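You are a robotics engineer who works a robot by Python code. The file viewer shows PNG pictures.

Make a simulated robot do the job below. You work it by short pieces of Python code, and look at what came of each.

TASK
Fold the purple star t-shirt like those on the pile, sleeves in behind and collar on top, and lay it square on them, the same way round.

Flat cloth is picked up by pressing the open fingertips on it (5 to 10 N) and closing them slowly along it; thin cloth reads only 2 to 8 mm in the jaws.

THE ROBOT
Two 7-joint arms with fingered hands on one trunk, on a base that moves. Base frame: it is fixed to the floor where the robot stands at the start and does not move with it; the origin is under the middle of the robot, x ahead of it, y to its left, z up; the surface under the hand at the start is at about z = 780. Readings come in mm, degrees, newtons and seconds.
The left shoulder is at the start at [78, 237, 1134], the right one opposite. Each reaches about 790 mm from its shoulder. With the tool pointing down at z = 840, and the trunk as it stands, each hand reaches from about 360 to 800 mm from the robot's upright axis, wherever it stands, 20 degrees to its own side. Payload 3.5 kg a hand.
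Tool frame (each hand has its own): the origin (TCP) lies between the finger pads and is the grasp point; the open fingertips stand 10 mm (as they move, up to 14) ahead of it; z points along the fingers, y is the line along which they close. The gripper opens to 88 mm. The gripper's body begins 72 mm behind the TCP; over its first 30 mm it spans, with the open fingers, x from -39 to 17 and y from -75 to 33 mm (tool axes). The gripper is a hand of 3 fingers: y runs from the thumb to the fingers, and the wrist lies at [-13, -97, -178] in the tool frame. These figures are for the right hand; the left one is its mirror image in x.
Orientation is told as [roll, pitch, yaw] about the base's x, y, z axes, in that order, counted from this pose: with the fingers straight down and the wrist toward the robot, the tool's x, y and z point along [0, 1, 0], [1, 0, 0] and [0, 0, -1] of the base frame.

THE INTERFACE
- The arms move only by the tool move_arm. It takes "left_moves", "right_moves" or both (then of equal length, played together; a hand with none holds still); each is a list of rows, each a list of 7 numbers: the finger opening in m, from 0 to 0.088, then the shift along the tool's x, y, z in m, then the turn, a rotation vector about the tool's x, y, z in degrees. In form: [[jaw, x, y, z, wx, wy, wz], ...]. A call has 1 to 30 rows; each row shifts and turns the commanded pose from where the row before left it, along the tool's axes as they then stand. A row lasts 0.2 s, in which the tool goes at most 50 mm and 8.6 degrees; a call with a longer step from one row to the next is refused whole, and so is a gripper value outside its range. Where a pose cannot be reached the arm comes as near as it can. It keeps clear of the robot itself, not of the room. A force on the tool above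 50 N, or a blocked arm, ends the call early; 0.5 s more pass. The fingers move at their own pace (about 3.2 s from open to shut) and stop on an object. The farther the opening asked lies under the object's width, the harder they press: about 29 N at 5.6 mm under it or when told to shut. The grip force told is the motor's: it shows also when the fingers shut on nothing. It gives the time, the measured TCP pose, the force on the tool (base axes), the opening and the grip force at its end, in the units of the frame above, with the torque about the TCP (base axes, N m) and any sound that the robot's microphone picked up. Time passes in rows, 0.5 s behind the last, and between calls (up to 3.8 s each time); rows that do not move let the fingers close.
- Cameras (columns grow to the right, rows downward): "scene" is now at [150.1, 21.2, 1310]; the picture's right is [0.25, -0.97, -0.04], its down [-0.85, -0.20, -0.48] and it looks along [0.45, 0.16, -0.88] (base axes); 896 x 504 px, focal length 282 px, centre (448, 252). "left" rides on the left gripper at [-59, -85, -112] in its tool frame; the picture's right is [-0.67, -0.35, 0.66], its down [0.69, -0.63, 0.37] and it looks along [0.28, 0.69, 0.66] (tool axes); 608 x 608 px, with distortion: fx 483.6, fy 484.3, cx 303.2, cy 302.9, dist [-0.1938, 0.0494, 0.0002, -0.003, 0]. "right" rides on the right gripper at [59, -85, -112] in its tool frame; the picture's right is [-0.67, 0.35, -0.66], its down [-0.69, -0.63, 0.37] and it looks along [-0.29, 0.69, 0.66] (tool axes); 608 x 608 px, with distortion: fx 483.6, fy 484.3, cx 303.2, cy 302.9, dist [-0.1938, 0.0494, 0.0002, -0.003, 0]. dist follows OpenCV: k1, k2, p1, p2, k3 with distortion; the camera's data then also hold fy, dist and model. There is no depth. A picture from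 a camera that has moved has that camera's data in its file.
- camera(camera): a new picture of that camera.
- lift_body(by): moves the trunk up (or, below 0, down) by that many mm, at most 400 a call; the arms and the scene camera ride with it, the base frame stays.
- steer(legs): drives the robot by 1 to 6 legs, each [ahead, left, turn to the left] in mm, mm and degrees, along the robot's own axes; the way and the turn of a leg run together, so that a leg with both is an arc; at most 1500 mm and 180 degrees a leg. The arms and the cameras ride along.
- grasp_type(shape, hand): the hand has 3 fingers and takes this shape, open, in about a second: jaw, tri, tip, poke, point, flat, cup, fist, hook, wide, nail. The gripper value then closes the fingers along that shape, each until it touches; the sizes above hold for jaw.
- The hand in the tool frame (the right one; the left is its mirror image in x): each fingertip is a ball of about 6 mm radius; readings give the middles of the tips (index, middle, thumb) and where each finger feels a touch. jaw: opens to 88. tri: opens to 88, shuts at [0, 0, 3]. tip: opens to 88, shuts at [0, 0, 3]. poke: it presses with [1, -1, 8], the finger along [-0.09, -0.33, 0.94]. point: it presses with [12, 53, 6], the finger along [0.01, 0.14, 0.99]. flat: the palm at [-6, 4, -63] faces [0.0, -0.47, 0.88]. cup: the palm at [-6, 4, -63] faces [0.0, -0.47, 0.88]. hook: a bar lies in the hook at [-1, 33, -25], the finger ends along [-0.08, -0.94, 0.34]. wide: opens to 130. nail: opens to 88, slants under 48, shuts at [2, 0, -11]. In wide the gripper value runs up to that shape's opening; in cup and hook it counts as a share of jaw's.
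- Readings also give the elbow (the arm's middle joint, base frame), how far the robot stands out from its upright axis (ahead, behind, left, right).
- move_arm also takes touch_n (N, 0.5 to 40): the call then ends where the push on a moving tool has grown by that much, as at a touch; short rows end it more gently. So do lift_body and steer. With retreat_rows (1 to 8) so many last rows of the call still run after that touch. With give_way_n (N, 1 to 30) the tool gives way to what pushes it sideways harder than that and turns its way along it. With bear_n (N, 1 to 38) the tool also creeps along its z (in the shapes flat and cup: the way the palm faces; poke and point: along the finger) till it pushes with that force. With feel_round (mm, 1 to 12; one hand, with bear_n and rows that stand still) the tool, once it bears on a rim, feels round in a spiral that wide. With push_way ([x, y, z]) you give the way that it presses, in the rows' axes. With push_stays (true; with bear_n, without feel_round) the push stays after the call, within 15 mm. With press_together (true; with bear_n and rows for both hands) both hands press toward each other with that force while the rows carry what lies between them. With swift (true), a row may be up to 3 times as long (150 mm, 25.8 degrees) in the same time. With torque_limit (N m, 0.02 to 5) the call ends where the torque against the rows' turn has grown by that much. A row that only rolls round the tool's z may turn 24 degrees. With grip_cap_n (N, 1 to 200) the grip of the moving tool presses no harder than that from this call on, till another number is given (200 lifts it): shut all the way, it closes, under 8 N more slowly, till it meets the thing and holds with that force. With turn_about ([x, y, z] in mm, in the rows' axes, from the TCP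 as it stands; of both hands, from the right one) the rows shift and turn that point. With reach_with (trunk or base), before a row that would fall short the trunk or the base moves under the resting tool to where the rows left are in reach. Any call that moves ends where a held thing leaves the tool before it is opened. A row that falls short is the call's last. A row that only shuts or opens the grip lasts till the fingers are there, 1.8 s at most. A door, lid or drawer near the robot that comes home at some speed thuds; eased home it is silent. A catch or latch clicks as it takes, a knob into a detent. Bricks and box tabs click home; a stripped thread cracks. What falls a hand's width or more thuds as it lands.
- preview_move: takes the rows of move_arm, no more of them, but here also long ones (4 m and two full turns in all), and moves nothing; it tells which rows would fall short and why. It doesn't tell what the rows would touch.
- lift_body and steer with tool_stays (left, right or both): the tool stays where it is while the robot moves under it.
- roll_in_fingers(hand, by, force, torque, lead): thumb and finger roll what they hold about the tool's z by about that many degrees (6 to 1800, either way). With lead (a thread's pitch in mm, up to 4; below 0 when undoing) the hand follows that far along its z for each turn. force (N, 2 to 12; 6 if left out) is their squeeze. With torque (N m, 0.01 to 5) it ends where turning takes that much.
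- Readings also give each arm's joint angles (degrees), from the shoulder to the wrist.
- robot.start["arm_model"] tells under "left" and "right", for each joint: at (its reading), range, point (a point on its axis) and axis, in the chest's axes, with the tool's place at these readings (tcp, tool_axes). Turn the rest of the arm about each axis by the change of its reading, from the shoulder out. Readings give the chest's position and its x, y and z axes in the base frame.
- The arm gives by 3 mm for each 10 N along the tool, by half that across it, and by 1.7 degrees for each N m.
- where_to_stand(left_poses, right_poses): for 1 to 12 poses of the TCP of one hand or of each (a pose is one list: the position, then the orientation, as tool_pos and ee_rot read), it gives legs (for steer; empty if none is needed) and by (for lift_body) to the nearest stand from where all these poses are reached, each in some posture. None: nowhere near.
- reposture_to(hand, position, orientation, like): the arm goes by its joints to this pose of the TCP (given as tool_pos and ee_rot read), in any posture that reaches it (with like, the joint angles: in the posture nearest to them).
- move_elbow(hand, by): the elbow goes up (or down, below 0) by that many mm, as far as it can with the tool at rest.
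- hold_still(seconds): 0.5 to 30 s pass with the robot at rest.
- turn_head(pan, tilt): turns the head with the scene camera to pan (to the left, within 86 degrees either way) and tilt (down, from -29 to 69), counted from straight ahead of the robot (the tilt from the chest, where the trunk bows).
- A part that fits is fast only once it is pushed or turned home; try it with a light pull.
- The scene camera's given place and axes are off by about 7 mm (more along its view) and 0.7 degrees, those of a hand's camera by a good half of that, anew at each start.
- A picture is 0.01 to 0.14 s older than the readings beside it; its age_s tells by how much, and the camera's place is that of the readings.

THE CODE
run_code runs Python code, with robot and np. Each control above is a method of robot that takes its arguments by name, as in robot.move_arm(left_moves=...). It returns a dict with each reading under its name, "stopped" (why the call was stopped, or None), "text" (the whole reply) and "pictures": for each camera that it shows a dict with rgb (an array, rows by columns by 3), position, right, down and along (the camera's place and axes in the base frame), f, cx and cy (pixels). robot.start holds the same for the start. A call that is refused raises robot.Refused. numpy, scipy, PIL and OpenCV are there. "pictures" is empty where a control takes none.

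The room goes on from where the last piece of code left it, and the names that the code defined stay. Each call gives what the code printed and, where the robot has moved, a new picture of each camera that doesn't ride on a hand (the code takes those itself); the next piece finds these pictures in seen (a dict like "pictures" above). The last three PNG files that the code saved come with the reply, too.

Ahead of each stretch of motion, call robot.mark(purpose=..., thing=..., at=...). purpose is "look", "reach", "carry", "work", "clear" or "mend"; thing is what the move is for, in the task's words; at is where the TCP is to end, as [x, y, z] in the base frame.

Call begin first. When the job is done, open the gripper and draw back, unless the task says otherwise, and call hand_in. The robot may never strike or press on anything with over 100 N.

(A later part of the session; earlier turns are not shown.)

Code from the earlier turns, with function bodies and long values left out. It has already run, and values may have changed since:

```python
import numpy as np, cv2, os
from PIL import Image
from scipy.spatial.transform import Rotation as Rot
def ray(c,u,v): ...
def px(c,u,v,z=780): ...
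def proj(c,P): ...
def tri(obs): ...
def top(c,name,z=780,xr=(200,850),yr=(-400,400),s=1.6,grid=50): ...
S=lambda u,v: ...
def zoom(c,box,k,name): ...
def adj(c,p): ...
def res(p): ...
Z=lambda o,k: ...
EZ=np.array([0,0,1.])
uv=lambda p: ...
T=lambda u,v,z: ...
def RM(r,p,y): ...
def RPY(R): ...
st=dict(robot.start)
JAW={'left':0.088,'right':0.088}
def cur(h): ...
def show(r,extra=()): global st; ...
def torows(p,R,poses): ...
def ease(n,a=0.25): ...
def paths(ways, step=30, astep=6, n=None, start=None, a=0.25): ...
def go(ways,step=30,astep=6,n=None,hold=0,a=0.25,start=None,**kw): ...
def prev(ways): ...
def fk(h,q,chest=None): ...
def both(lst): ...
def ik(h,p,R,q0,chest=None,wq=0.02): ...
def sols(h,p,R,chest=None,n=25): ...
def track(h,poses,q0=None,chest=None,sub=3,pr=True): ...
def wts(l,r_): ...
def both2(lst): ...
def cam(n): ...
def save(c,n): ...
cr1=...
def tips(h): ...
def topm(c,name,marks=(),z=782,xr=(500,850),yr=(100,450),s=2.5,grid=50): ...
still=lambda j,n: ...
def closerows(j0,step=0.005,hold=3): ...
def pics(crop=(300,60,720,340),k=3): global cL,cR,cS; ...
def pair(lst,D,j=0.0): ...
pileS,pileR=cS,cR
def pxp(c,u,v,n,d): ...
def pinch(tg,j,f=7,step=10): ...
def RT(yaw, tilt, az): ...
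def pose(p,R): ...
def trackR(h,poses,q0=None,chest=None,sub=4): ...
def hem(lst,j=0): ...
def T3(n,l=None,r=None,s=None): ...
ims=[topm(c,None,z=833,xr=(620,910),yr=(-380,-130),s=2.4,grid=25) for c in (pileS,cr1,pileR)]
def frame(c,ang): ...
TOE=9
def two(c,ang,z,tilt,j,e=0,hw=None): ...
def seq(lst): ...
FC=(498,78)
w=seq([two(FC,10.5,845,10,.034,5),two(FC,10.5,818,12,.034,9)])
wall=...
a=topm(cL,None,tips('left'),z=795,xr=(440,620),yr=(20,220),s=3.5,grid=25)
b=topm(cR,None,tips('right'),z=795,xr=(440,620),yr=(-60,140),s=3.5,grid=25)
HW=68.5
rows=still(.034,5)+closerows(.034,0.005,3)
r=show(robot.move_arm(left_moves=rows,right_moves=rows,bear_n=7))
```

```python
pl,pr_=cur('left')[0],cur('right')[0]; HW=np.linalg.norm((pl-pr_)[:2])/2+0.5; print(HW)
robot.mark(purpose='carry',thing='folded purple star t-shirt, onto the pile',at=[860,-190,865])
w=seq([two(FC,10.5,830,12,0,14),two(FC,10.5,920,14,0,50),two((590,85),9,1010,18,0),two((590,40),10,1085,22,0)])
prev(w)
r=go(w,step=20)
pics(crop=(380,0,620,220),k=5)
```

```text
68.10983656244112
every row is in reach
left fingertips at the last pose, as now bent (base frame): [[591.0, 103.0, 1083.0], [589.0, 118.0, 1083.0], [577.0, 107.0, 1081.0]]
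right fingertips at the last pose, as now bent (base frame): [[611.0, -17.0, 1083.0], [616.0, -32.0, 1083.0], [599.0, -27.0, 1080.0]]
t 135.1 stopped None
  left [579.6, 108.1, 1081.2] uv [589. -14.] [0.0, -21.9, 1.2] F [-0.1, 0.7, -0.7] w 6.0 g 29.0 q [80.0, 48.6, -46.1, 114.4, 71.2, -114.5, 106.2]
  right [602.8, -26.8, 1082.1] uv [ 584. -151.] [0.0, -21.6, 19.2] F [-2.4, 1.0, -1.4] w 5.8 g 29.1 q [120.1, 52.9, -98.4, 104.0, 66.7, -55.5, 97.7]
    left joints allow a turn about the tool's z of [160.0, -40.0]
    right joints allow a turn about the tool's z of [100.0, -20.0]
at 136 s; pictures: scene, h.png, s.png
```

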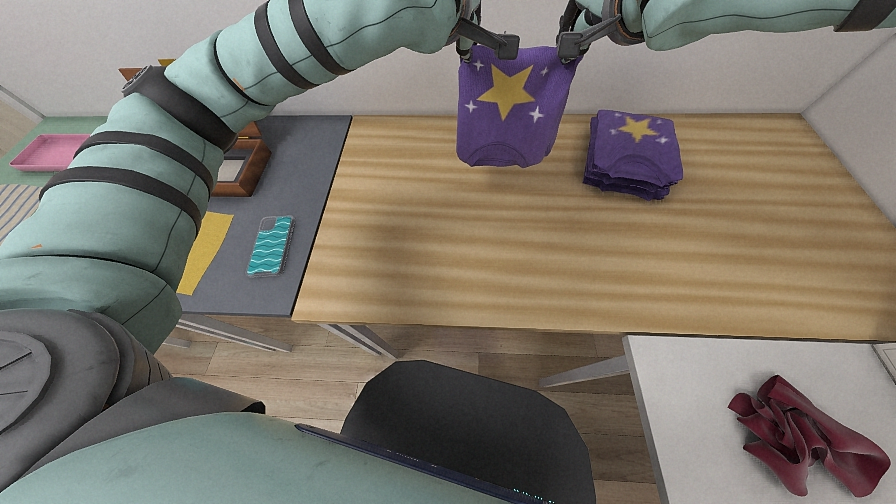

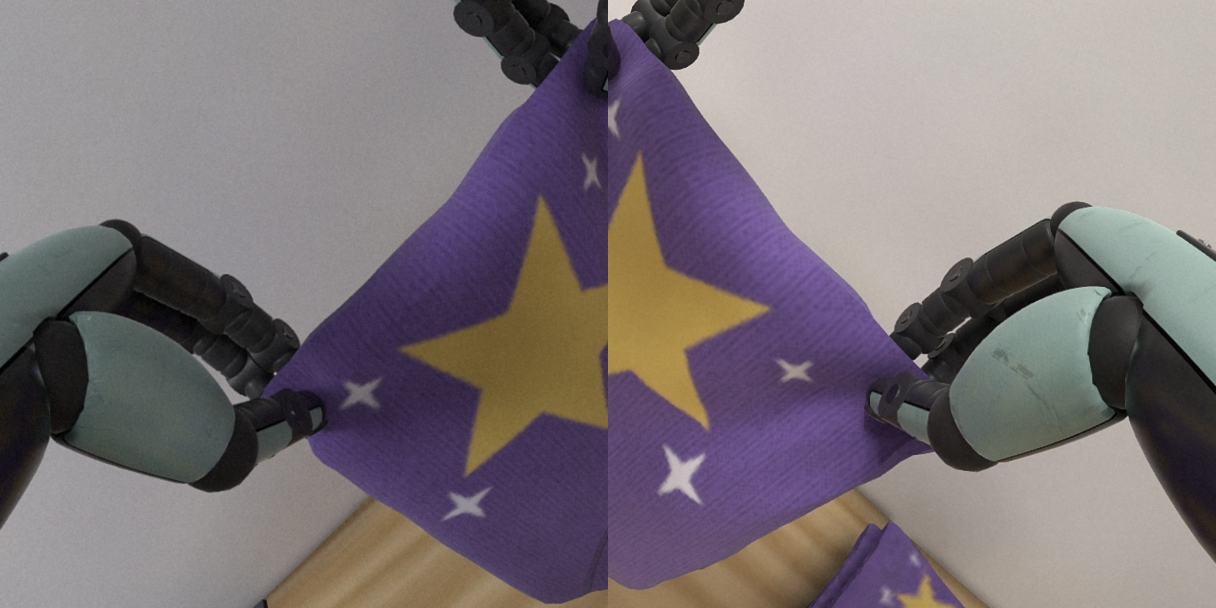

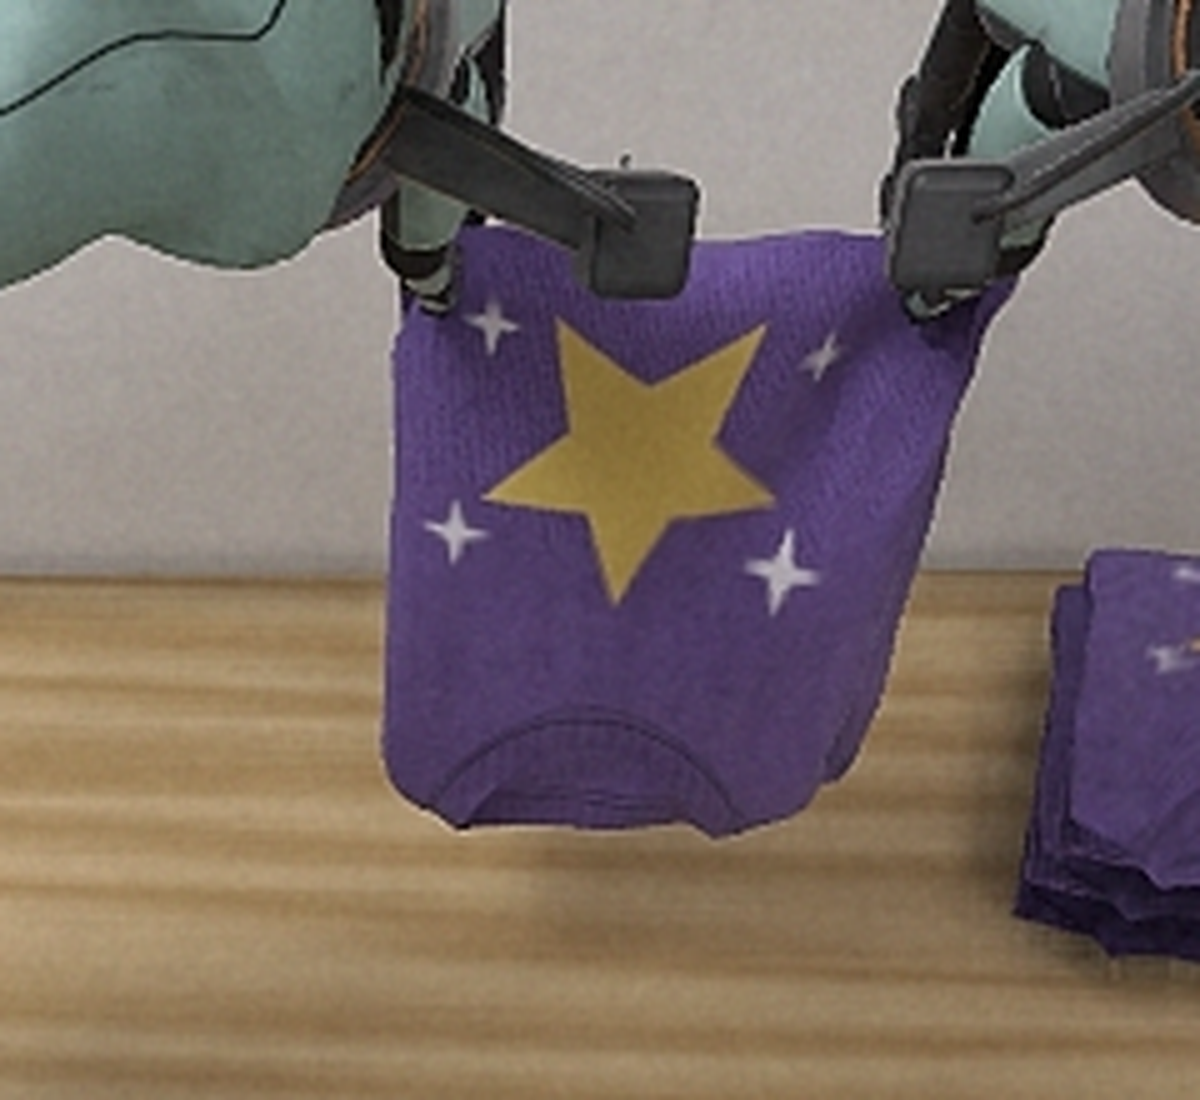

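```python
pl,pr_=cur('left')[0],cur('right')[0]; cm=(pl+pr_)/2; o,ex,ey=frame(cm,10)
ZS=Z((380,0),5)
def rel(p): return np.array([(p-cm)@ex,(p-cm)@ey,p[2]-cm[2]]).round(0)
for n,s_,l,r_ in [('starBL',(557,318),(401,349),None),('starBR',(767,322),(540,194),(640-608,150)),('starL',(483,498),(466,478),(709-608,432)),('sparkL',(457,533),(466,503),(683-608,475)),('sparkSL',(492,326),(360,393),(794-608,370))]:
    ob=[(cS,*ZS(*s_)),(cL,*l)]+([(cR,*r_)] if r_ else []); p,e=tri(ob); print(n,rel(p),np.round(e,1))
for d in (0,10):
  print(d,{n:rel(pxp(cS,*ZS(*s_),ex,cm@ex+d)).tolist() for n,s_ in dict(colL=(460,828),colR=(720,838),shL=(385,765),shR=(825,785),hemR=(850,765),midL=(388,520),midR=(930,520),topL=(395,345),topR=(1010,290),top=(720,238),startip=(617,607)).items()})
PC=(876,-257); PA=-2.3
def lst(x): return pose(x[0],x[1])
for tilt,e in ((20,-5),(25,10),(30,10),(12,-15)):
    ws=seq([two(PC,PA,1075,22,0,-235),two(PC,PA,858,tilt,0,e)])
    print(tilt,e,robot.where_to_stand(left_poses=[lst(x) for x in ws['left']],right_poses=[lst(x) for x in ws['right']])['text'].replace('\n',' '))
print(st['stands out'],st['chest position'])
```

```text
starBL [-31.  39.   9.] [0.7 0.7]
starBR [-73.  -1.  35.] [8.8 6.7 2.7]
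starL [-113.   20.   39.] [42.6 18.  52.1]
sparkL [-119.   22.   40.] [48.2 18.9 54.6]
sparkSL [-211.   15.  122.] [44.   7.2 37.2]
0 {'colL': [-0.0, 58.0, -210.0], 'colR': [-0.0, -50.0, -211.0], 'shL': [-0.0, 89.0, -177.0], 'shR': [-0.0, -85.0, -180.0], 'hemR': [-0.0, -92.0, -170.0], 'midL': [-0.0, 88.0, -71.0], 'midR': [0.0, -89.0, -68.0], 'topL': [-0.0, 85.0, -15.0], 'topR': [-0.0, -88.0, 2.0], 'top': [0.0, -5.0, 14.0], 'startip': [-0.0, 7.0, -102.0]}
10 {'colL': [10.0, 58.0, -220.0], 'colR': [10.0, -52.0, -221.0], 'shL': [10.0, 90.0, -187.0], 'shR': [10.0, -88.0, -190.0], 'hemR': [10.0, -95.0, -179.0], 'midL': [10.0, 88.0, -78.0], 'midR': [10.0, -92.0, -74.0], 'topL': [10.0, 86.0, -21.0], 'topR': [10.0, -91.0, -4.0], 'top': [10.0, -6.0, 9.0], 'startip': [10.0, 6.0, -110.0]}
20 -5 legs: None by: None
25 10 legs: None by: None
30 10 legs: None by: None
12 -15 legs: [[150.0, 0.0, 0.0], [0.0, 0.0, -15.0]] by: -100.0
[640.0, 230.0, 450.0, 410.0] [22.0, 0.2, 1132.4]
at 136 s; pictures: scene
```

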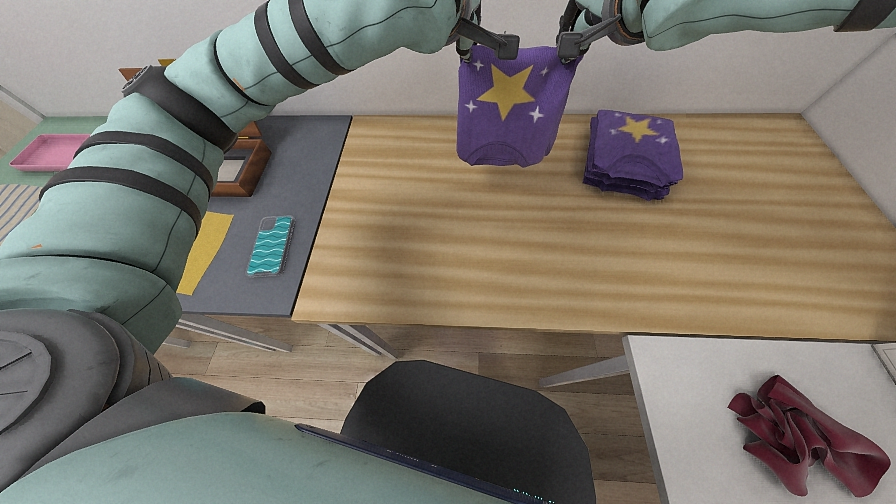

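```python
cSa=cS
r=show(robot.lift_body(by=-100,tool_stays='both'),extra=('chest position','chest axes','stands out','trunk travel left (down, up)'))
pics(crop=(300,200,760,504),k=3)
zoom(cSa,(300,280,760,504),3,'a.png')
print(cS['position'],cS['along'])
```

```text
t 138.5 stopped None
  left [578.8, 108.2, 1083.0] uv [589. -13.] [0.0, -22.0, 1.2] F [-0.5, 0.7, -0.2] w 6.0 g 29.4 q [105.1, 55.0, -41.7, 114.8, 97.8, -131.4, 115.7]
  right [602.1, -27.2, 1083.0] uv [ 584. -151.] [-0.1, -21.6, 19.2] F [-2.0, 1.3, -0.2] w 5.8 g 28.8 q [142.3, 60.6, -94.1, 105.7, 89.7, -65.2, 88.1]
    trunk travel left (down, up) [-108.0, 346.0]
    stands out [640.0, 240.0, 440.0, 420.0]
    chest position [67.4, 0.1, 1019.7]
    chest axes [[0.95, -0.0001, -0.3121], [0.0, 1.0, -0.0001], [0.3121, 0.0001, 0.95]]
[ 221.9528261    20.50449941 1178.19100294] [ 0.29890447  0.14714098 -0.94291735]
at 139 s; pictures: scene, h.png, s.png, a.png
```

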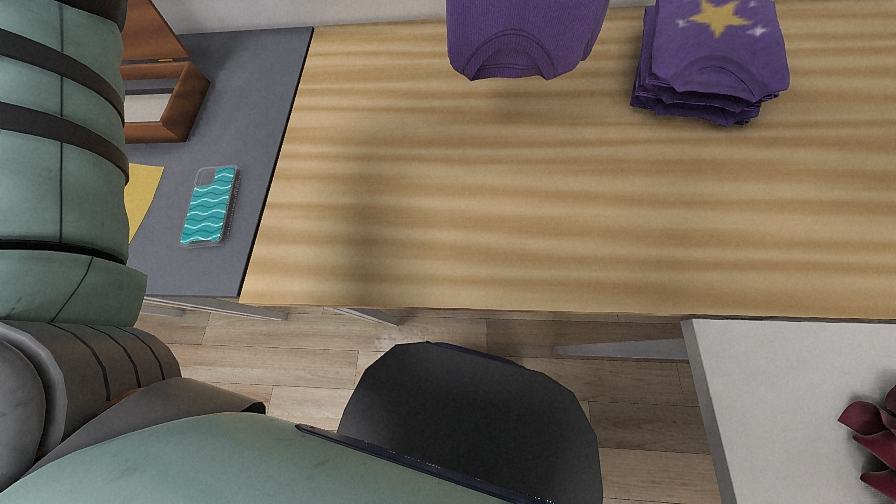

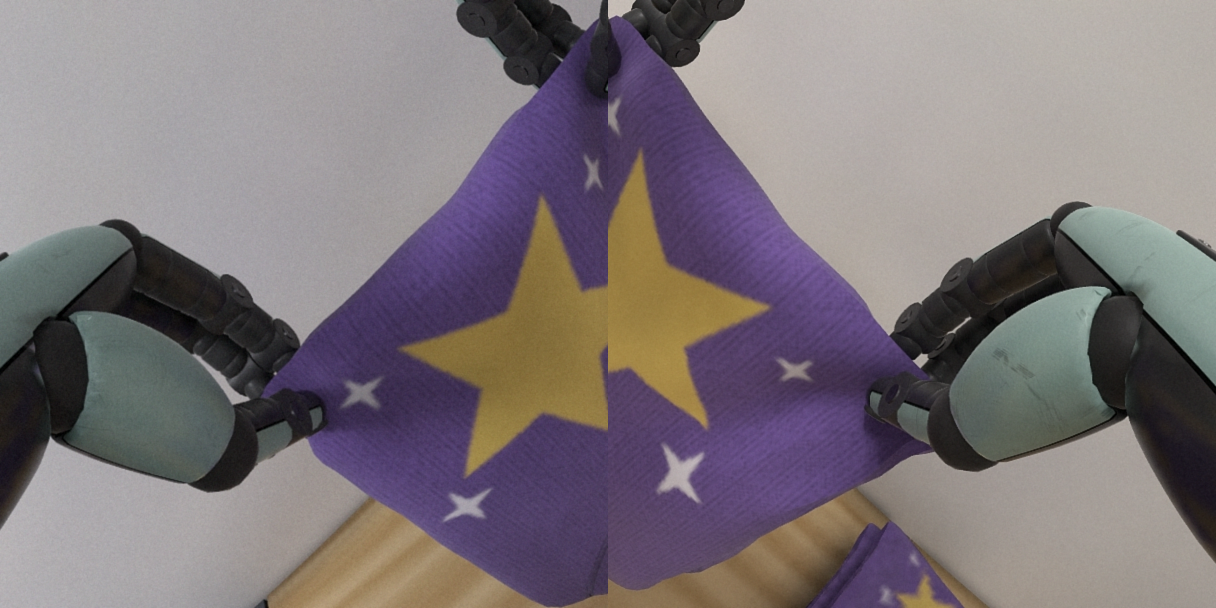

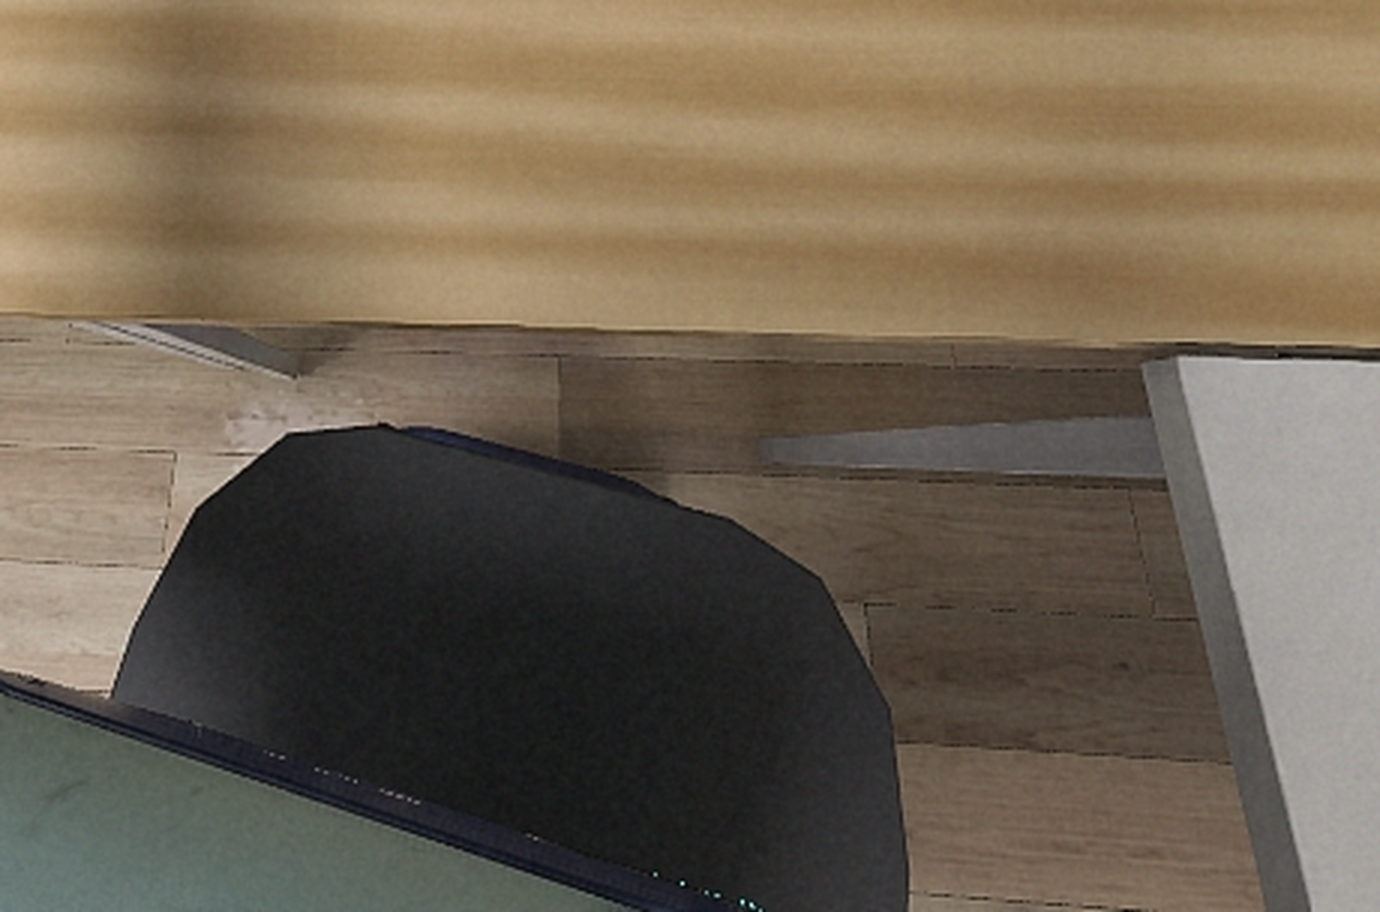

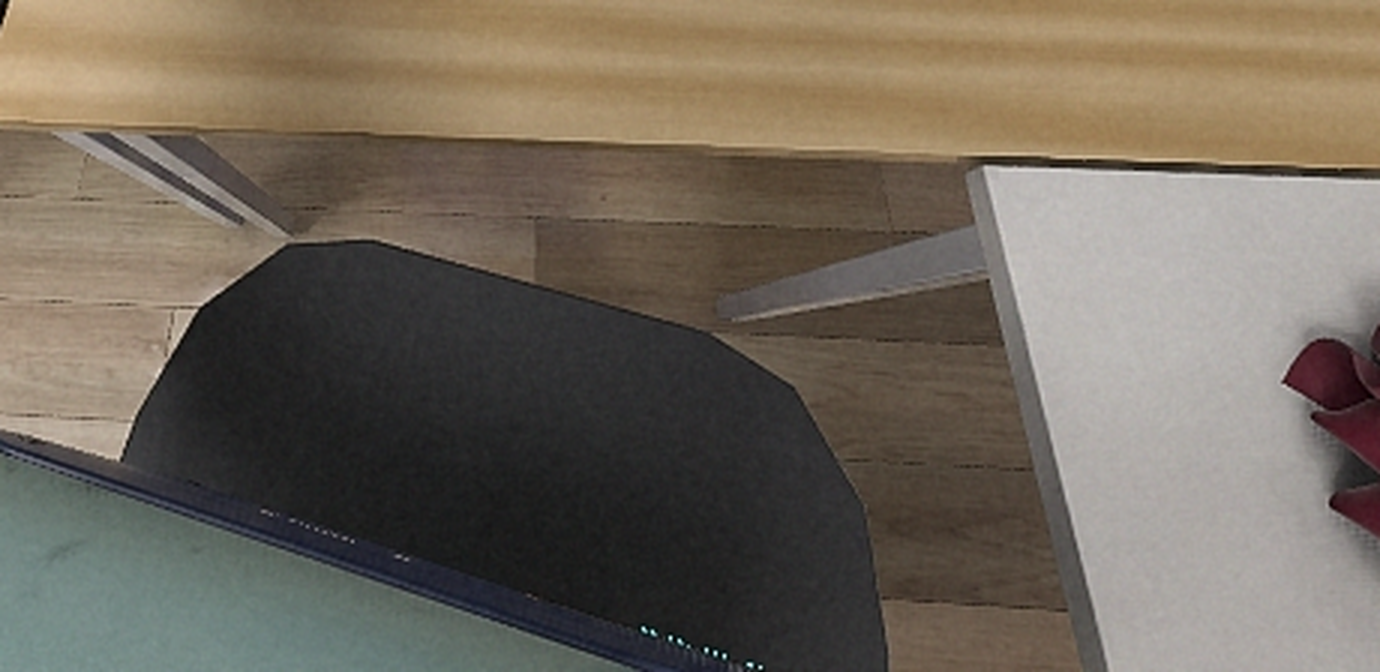

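```python
ZA=Z((300,280),3); ZB=Z((300,200),3)
for n,a,b in [('v1',(372,240),(385,425)),('v2',(290,245),(287,435)),('v3',(200,310),(195,510)),('v4',(712,333),(730,520)),('v5',(793,387),(820,577)),('v6',(865,505),(890,708)),('legR foot',(727,318),(762,462)),('legL foot',(292,237),(297,378)),('white corner',(985,168),(1178,357)),('white corner low',(968,175),(1143,365))]:
    p,e=tri([(cSa,*ZA(*a)),(cS,*ZB(*b))]); print(n,p.round(0),np.round(e,1))
print('feet on floor',px(cS,*ZB(762,462),0).round(0),px(cS,*ZB(762,438),0).round(0),px(cS,*ZB(297,378),0).round(0),px(cSa,*ZA(727,318),0).round(0))
print('leg top',[px(cS,*ZB(1160,475),z).round(0) for z in (650,700,750)])
print('blue',[(px(cS,*ZB(415,428),z).round(0),px(cS,*ZB(640,485),z).round(0)) for z in (200,400,600)])
def chest_at(bx,by,h,dz=0):
    Rz=Rot.from_euler('z',h,degrees=True).as_matrix()
    cp=np.array(st['chest position'])-np.array([*st['robot x, y, heading'][:2],0]); ca=np.array(st['chest axes']).T
    return np.array([bx,by,0])+Rz@cp,Rz@ca
def reach(h,p,R,ch):
    P=fk(h,st[h+'_joint angles'],ch)[2]; q,e,a=ik(h,p,R,np.array([80,20,-60,50,60,-50,50.]),ch,wq=0.005); return q.round(0),round(e),round(a)
for bx,by,hd in ((110,0,-15),(130,0,-15),(150,0,-15),(130,-30,-15),(150,0,-20)):
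    ch=chest_at(bx,by,hd)
    for tilt,e in ((12,-15),(12,12),(25,12)):
        x=two(PC,PA,858,tilt,0,e); print(bx,by,hd,tilt,e,[reach(h,x[h][0],x[h][1],ch) for h in x])
```

```text
v1 [215. 121. 540.] [9.1 9.1]
v2 [192. 190. 537.] [8.9 8.9]
v3 [123. 251. 512.] [11.9 11.9]
v4 [ 214. -145.  546.] [12.1 12.1]
v5 [ 194. -225.  495.] [13.4 13.4]
v6 [ 125. -282.  496.] [16.3 16.3]
legR foot [ 286. -300.   -4.] [4. 4.]
legL foot [239. 333. -37.] [1.2 1.2]
white corner [ 329. -254.  775.] [1.3 1.3]
white corner low [ 329. -254.  754.] [0.5 0.5]
feet on floor [ 284. -295.    0.] [ 313. -291.    0.] [239. 325.   0.] [ 287. -302.    0.]
leg top [array([ 296., -331.,  650.]), array([ 289., -298.,  700.]), array([ 282., -264.,  750.])]
blue [(array([217., 128., 200.]), array([ 219., -121.,  200.])), (array([218., 106., 400.]), array([220., -92., 400.])), (array([219.,  84., 600.]), array([220., -63., 600.]))]
110 0 -15 12 -15 [(array([ 99.,  20., -57.,  49.,  55., -78.,  79.]), 0, 0), (array([ 93.,  34., -48.,  46.,  78., -58.,  23.]), 0, 0)]
110 0 -15 12 12 [(array([104.,  15., -58.,  31.,  57., -67.,  68.]), 0, 0), (array([103.,  21., -41.,  14.,  82., -52.,  -0.]), 0, 0)]
110 0 -15 25 12 [(array([ 95.,  20., -56.,  51.,  36., -69.,  84.]), 0, 0), (array([ 90.,  34., -50.,  47.,  69., -38.,  20.]), 0, 0)]
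130 0 -15 12 -15 [(array([ 97.,  22., -55.,  57.,  55., -84.,  84.]), 0, 0), (array([ 90.,  38., -48.,  57.,  76., -60.,  30.]), 0, 0)]
130 0 -15 12 12 [(array([100.,  19., -57.,  45.,  56., -75.,  76.]), 0, 0), (array([ 94.,  32., -47.,  41.,  78., -57.,  19.]), 0, 0)]
130 0 -15 25 12 [(array([ 92.,  21., -54.,  59.,  35., -75.,  87.]), 0, 0), (array([ 87.,  39., -50.,  57.,  64., -41.,  29.]), 0, 0)]
150 0 -15 12 -15 [(array([ 95.,  23., -54.,  64.,  56., -90.,  88.]), 0, 0), (array([ 86.,  41., -46.,  66.,  74., -64.,  35.]), 0, 0)]
150 0 -15 12 12 [(array([ 98.,  21., -56.,  54.,  55., -82.,  82.]), 0, 0), (array([ 91.,  37., -47.,  53.,  76., -60.,  27.]), 0, 0)]
150 0 -15 25 12 [(array([ 89.,  22., -52.,  66.,  35., -81.,  89.]), 0, 0), (array([ 84.,  43., -50.,  66.,  61., -44.,  36.]), 0, 0)]
130 -30 -15 12 -15 [(array([ 94.,  27., -54.,  65.,  56., -87.,  85.]), 0, 0), (array([ 91.,  36., -50.,  59.,  73., -62.,  35.]), 0, 0)]
130 -30 -15 12 12 [(array([ 96.,  25., -55.,  55.,  56., -79.,  78.]), 0, 0), (array([ 95.,  30., -49.,  44.,  75., -58.,  25.]), 0, 0)]
130 -30 -15 25 12 [(array([ 88.,  26., -51.,  67.,  35., -78.,  86.]), 0, 0), (array([ 88.,  37., -52.,  60.,  59., -43.,  36.]), 0, 0)]
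150 0 -20 12 -15 [(array([ 90.,  31., -51.,  73.,  57., -95.,  92.]), 0, 0), (array([ 92.,  33., -50.,  56.,  76., -60.,  30.]), 0, 0)]
150 0 -20 12 12 [(array([ 92.,  30., -52.,  65.,  56., -88.,  86.]), 0, 0), (array([ 97.,  26., -48.,  39.,  78., -57.,  19.]), 0, 0)]
150 0 -20 25 12 [(array([ 84.,  29., -47.,  75.,  35., -87.,  90.]), 0, 0), (array([ 90.,  34., -54.,  56.,  64., -40.,  30.]), 0, 0)]
at 139 s; pictures: none, as the robot has not moved
```

```python
robot.mark(purpose='carry',thing='folded purple star t-shirt, onto the pile',at=[860,-190,862])
r=show(robot.steer(legs=[[125,10,-14]]),extra=('robot x, y, heading','chest position','stands out'))
r=robot.turn_head(pan=-8,tilt=33); st.update({k:v for k,v in r.items() if k!='pictures'})
pics(crop=(280,60,620,360),k=4)
top(cS,'a.png',z=833,xr=(600,920),yr=(-400,-80),s=3,grid=25)
```

```text
t 141.3 stopped None
  left [714.4, -41.4, 1082.2] uv [ 691. -188.] [0.0, -21.9, -12.9] F [-0.6, -0.9, -0.1] w 6.0 g 29.1 q [105.1, 55.0, -41.7, 114.9, 97.9, -131.4, 115.8]
  right [704.1, -178.4, 1082.3] uv [ 652. -320.] [-0.1, -21.6, 5.1] F [-1.5, 0.9, -0.8] w 5.6 g 29.0 q [142.3, 60.6, -94.1, 105.7, 89.7, -65.2, 88.2]
    robot x, y, heading [125.7, -7.9, -13.8]
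    stands out [640.0, 260.0, 440.0, 420.0]
    chest position [192.2, -22.0, 1019.6]
at 144 s; pictures: scene, h.png, s.png, a.png
```

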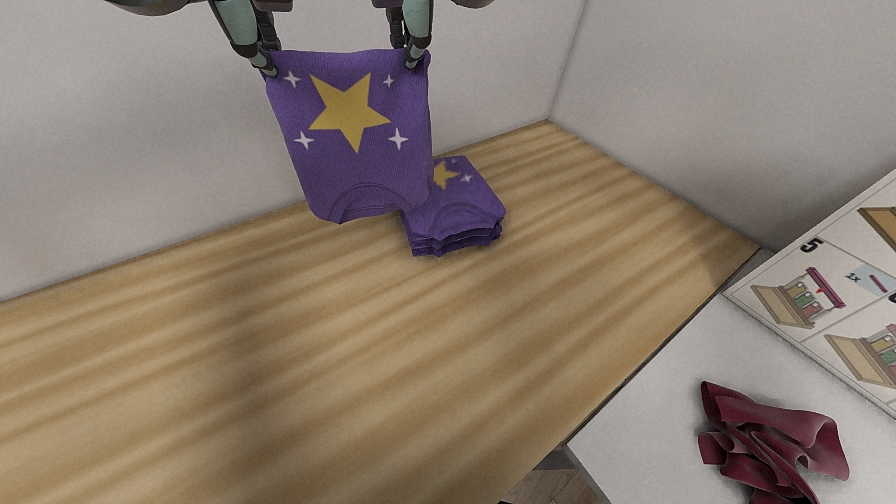

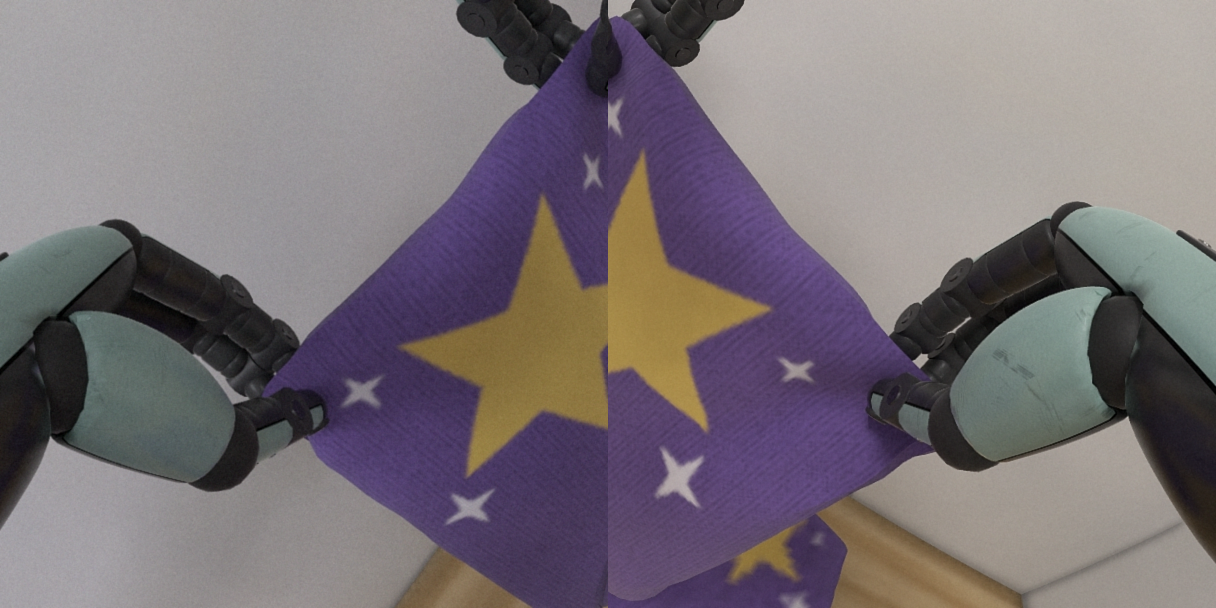

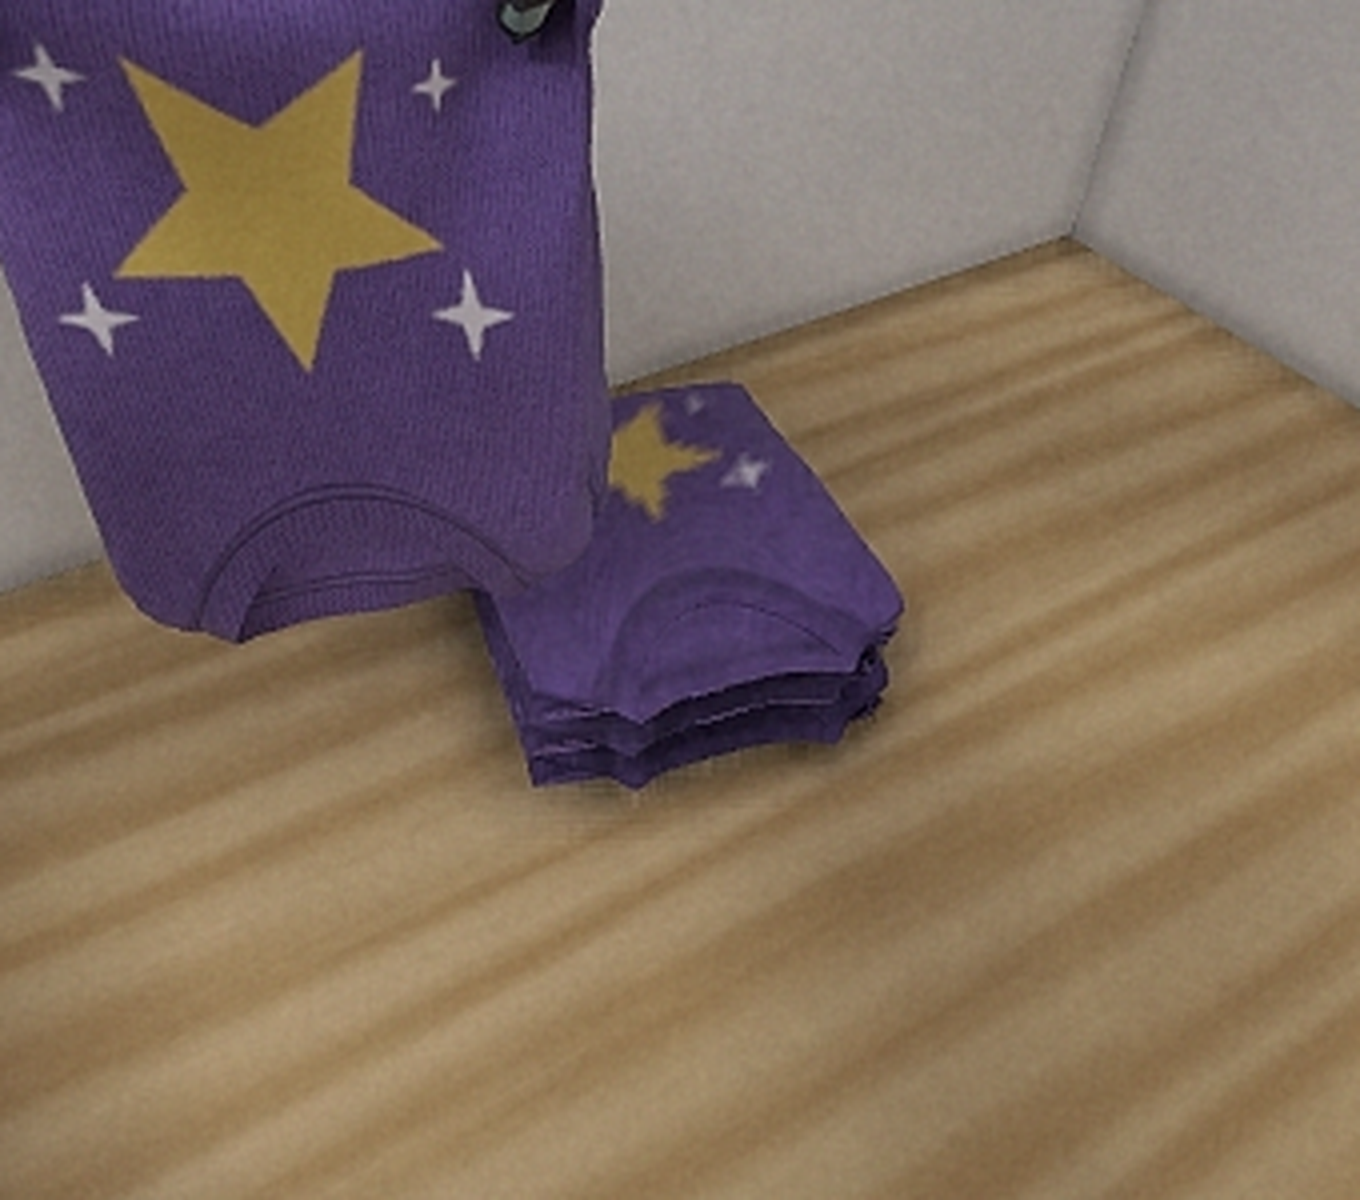

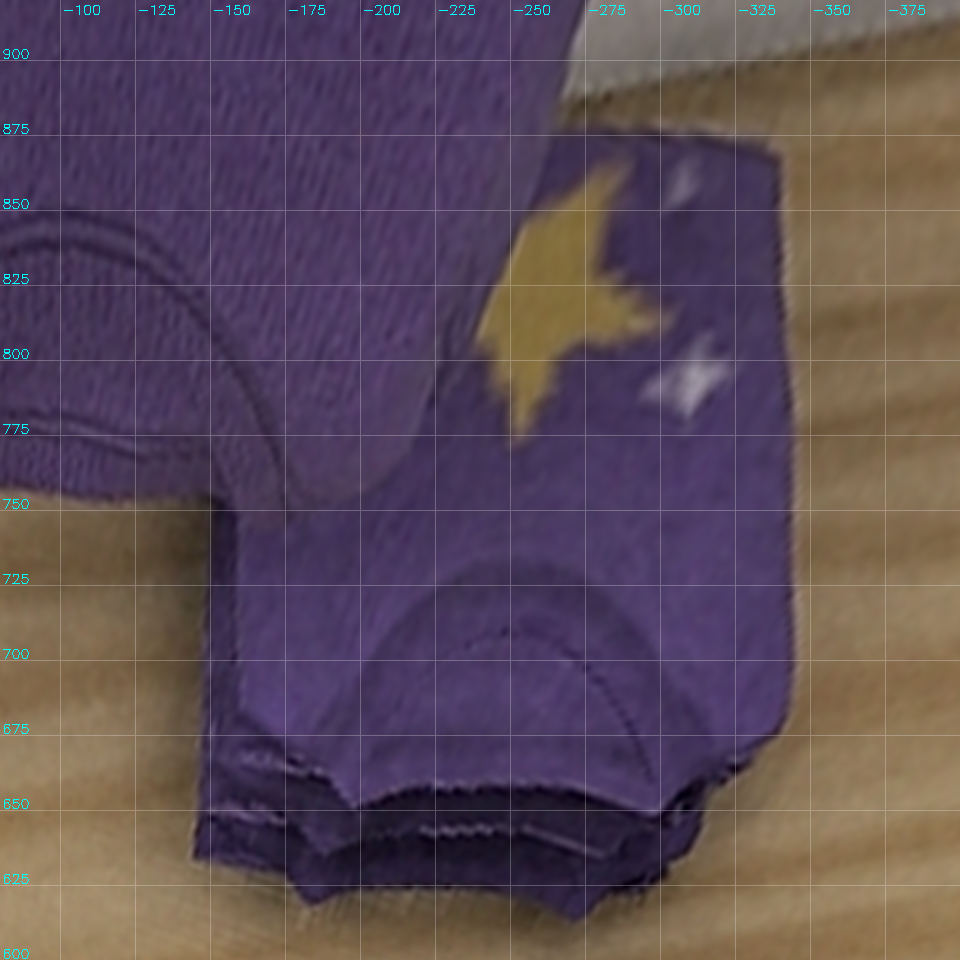

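```python
PC=(876,-255); PA=-2.3
P1=[two(PC,PA,1082,22,0,-215),two(PC,PA,1040,20,0,-258)]
P1[0]=two((876,-200),-3,1082,22,0,-215)
P2=[two(PC,PA,z,t,0,e) for e,z,t in ((-205,1028,16),(-140,990,12),(-80,935,8),(-44,892,5),(-18,864,5))]
P3=[two(PC,PA,z,t,.02,e) for e,z,t in ((-10,860,8),(12,856,12),(5,900,20),(-60,950,20))]
prev(seq(P1+P2+P3))
P2b=[two(PC,PA,z,t,0,e) for e,z,t in ((-205,1028,16),(-140,990,10),(-80,935,0),(-44,892,-8),(-18,864,-10))]
prev(seq(P1+P2b))
r=go(seq(P1),step=18)
pics(crop=(300,20,620,320),k=4)
```

```text
every row is in reach
left fingertips at the last pose, as now bent (base frame): [[828.0, -191.0, 951.0], [829.0, -177.0, 950.0], [816.0, -186.0, 949.0]]
right fingertips at the last pose, as now bent (base frame): [[823.0, -313.0, 951.0], [824.0, -329.0, 951.0], [809.0, -320.0, 948.0]]
left hand would fall short: row 7 (row 7: the arm is stretched; short by 20.0 mm and 1.0 degrees; the last pose is in reach with the trunk moved by -50.0 mm; with reach_with the robot looks for a place from which the rows are in reach)
right hand would fall short: row 7 (row 7: the arm is stretched; short by 18.0 mm and 1.0 degrees; the last pose is in reach with the trunk moved by -50.0 mm; with reach_with the robot looks for a place from which the rows are in reach)
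left fingertips at the last pose, as now bent (base frame): [[869.0, -193.0, 860.0], [870.0, -178.0, 860.0], [858.0, -187.0, 865.0]]
right fingertips at the last pose, as now bent (base frame): [[864.0, -315.0, 860.0], [865.0, -331.0, 860.0], [850.0, -321.0, 864.0]]
t 147.7 stopped None
  left [620.9, -176.2, 1040.1] uv [ 571. -300.] [-0.1, -20.2, -11.5] F [0.6, -0.3, 0.1] w 6.0 g 29.3 q [125.2, 35.4, -66.1, 109.3, 106.6, -135.3, 146.0]
  right [616.0, -312.1, 1040.0] uv [ 538. -432.] [-0.2, -20.1, 6.9] F [0.1, -0.9, 0.3] w 5.6 g 29.5 q [136.9, 92.1, -94.7, 126.5, 90.1, -58.0, 71.7]
    left joints allow a turn about the tool's z of [150.0, -50.0]
    right joints allow a turn about the tool's z of [90.0, -100.0]
at 148 s; pictures: scene, h.png, s.png
```

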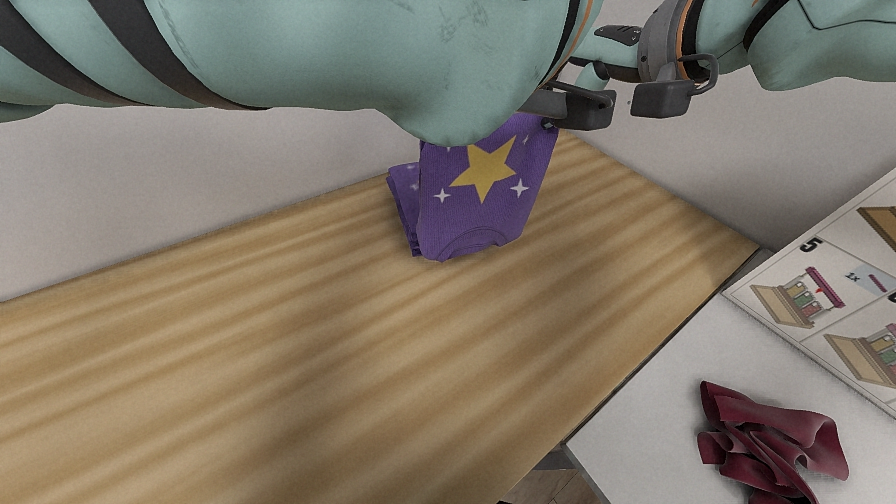

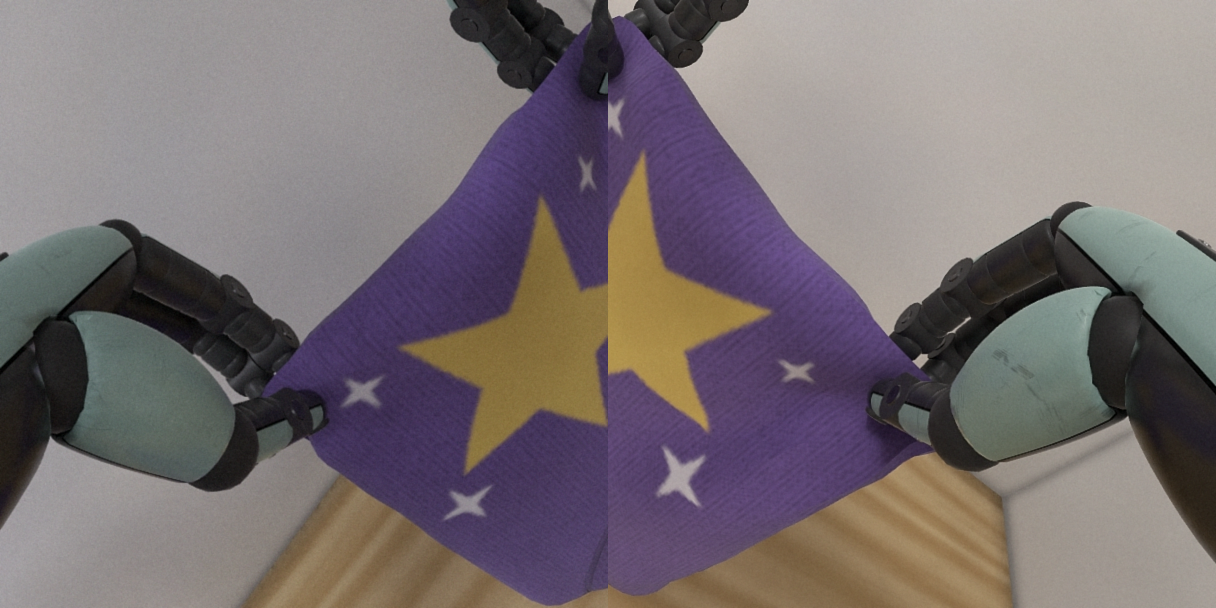

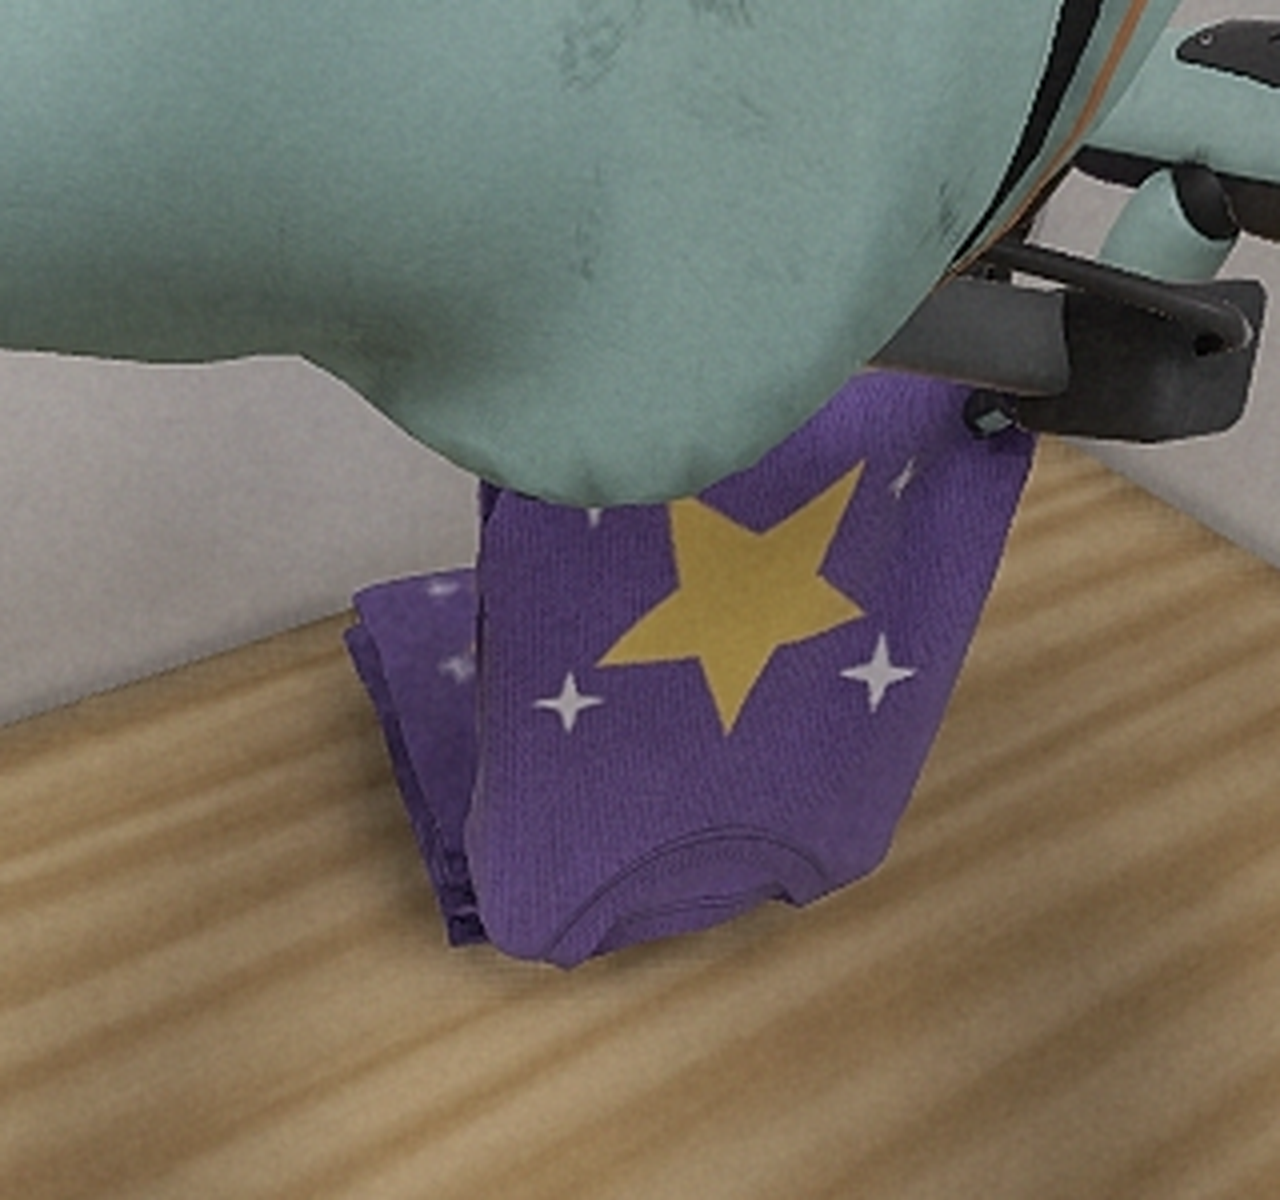

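```python
P2=[two(PC,PA,z,t,0,e) for e,z,t in ((-242,1020,19),(-200,1013,16),(-140,982,12),(-95,945,9))]
r=go(seq(P2),step=13)
pics(crop=(320,80,600,320),k=5)
top(cS,'a.png',z=840,xr=(580,900),yr=(-400,-110),s=3,grid=25)
```

```text
t 152.4 stopped None
  left [783.2, -182.3, 944.4] uv [ 729. -340.] [0.0, -9.0, -10.9] F [-1.5, -0.2, 0.6] w 6.0 g 28.9 q [105.5, 29.8, -58.0, 77.9, 77.8, -107.8, 102.0]
  right [778.3, -318.4, 944.9] uv [ 696. -472.] [0.1, -8.8, 6.5] F [-1.9, 1.1, 0.0] w 5.2 g 29.0 q [122.0, 62.2, -96.7, 84.6, 99.2, -49.7, 49.3]
    left joints allow a turn about the tool's z of [100.0, -60.0]
    right joints allow a turn about the tool's z of [110.0, -70.0]
at 153 s; pictures: scene, h.png, s.png, a.png
```

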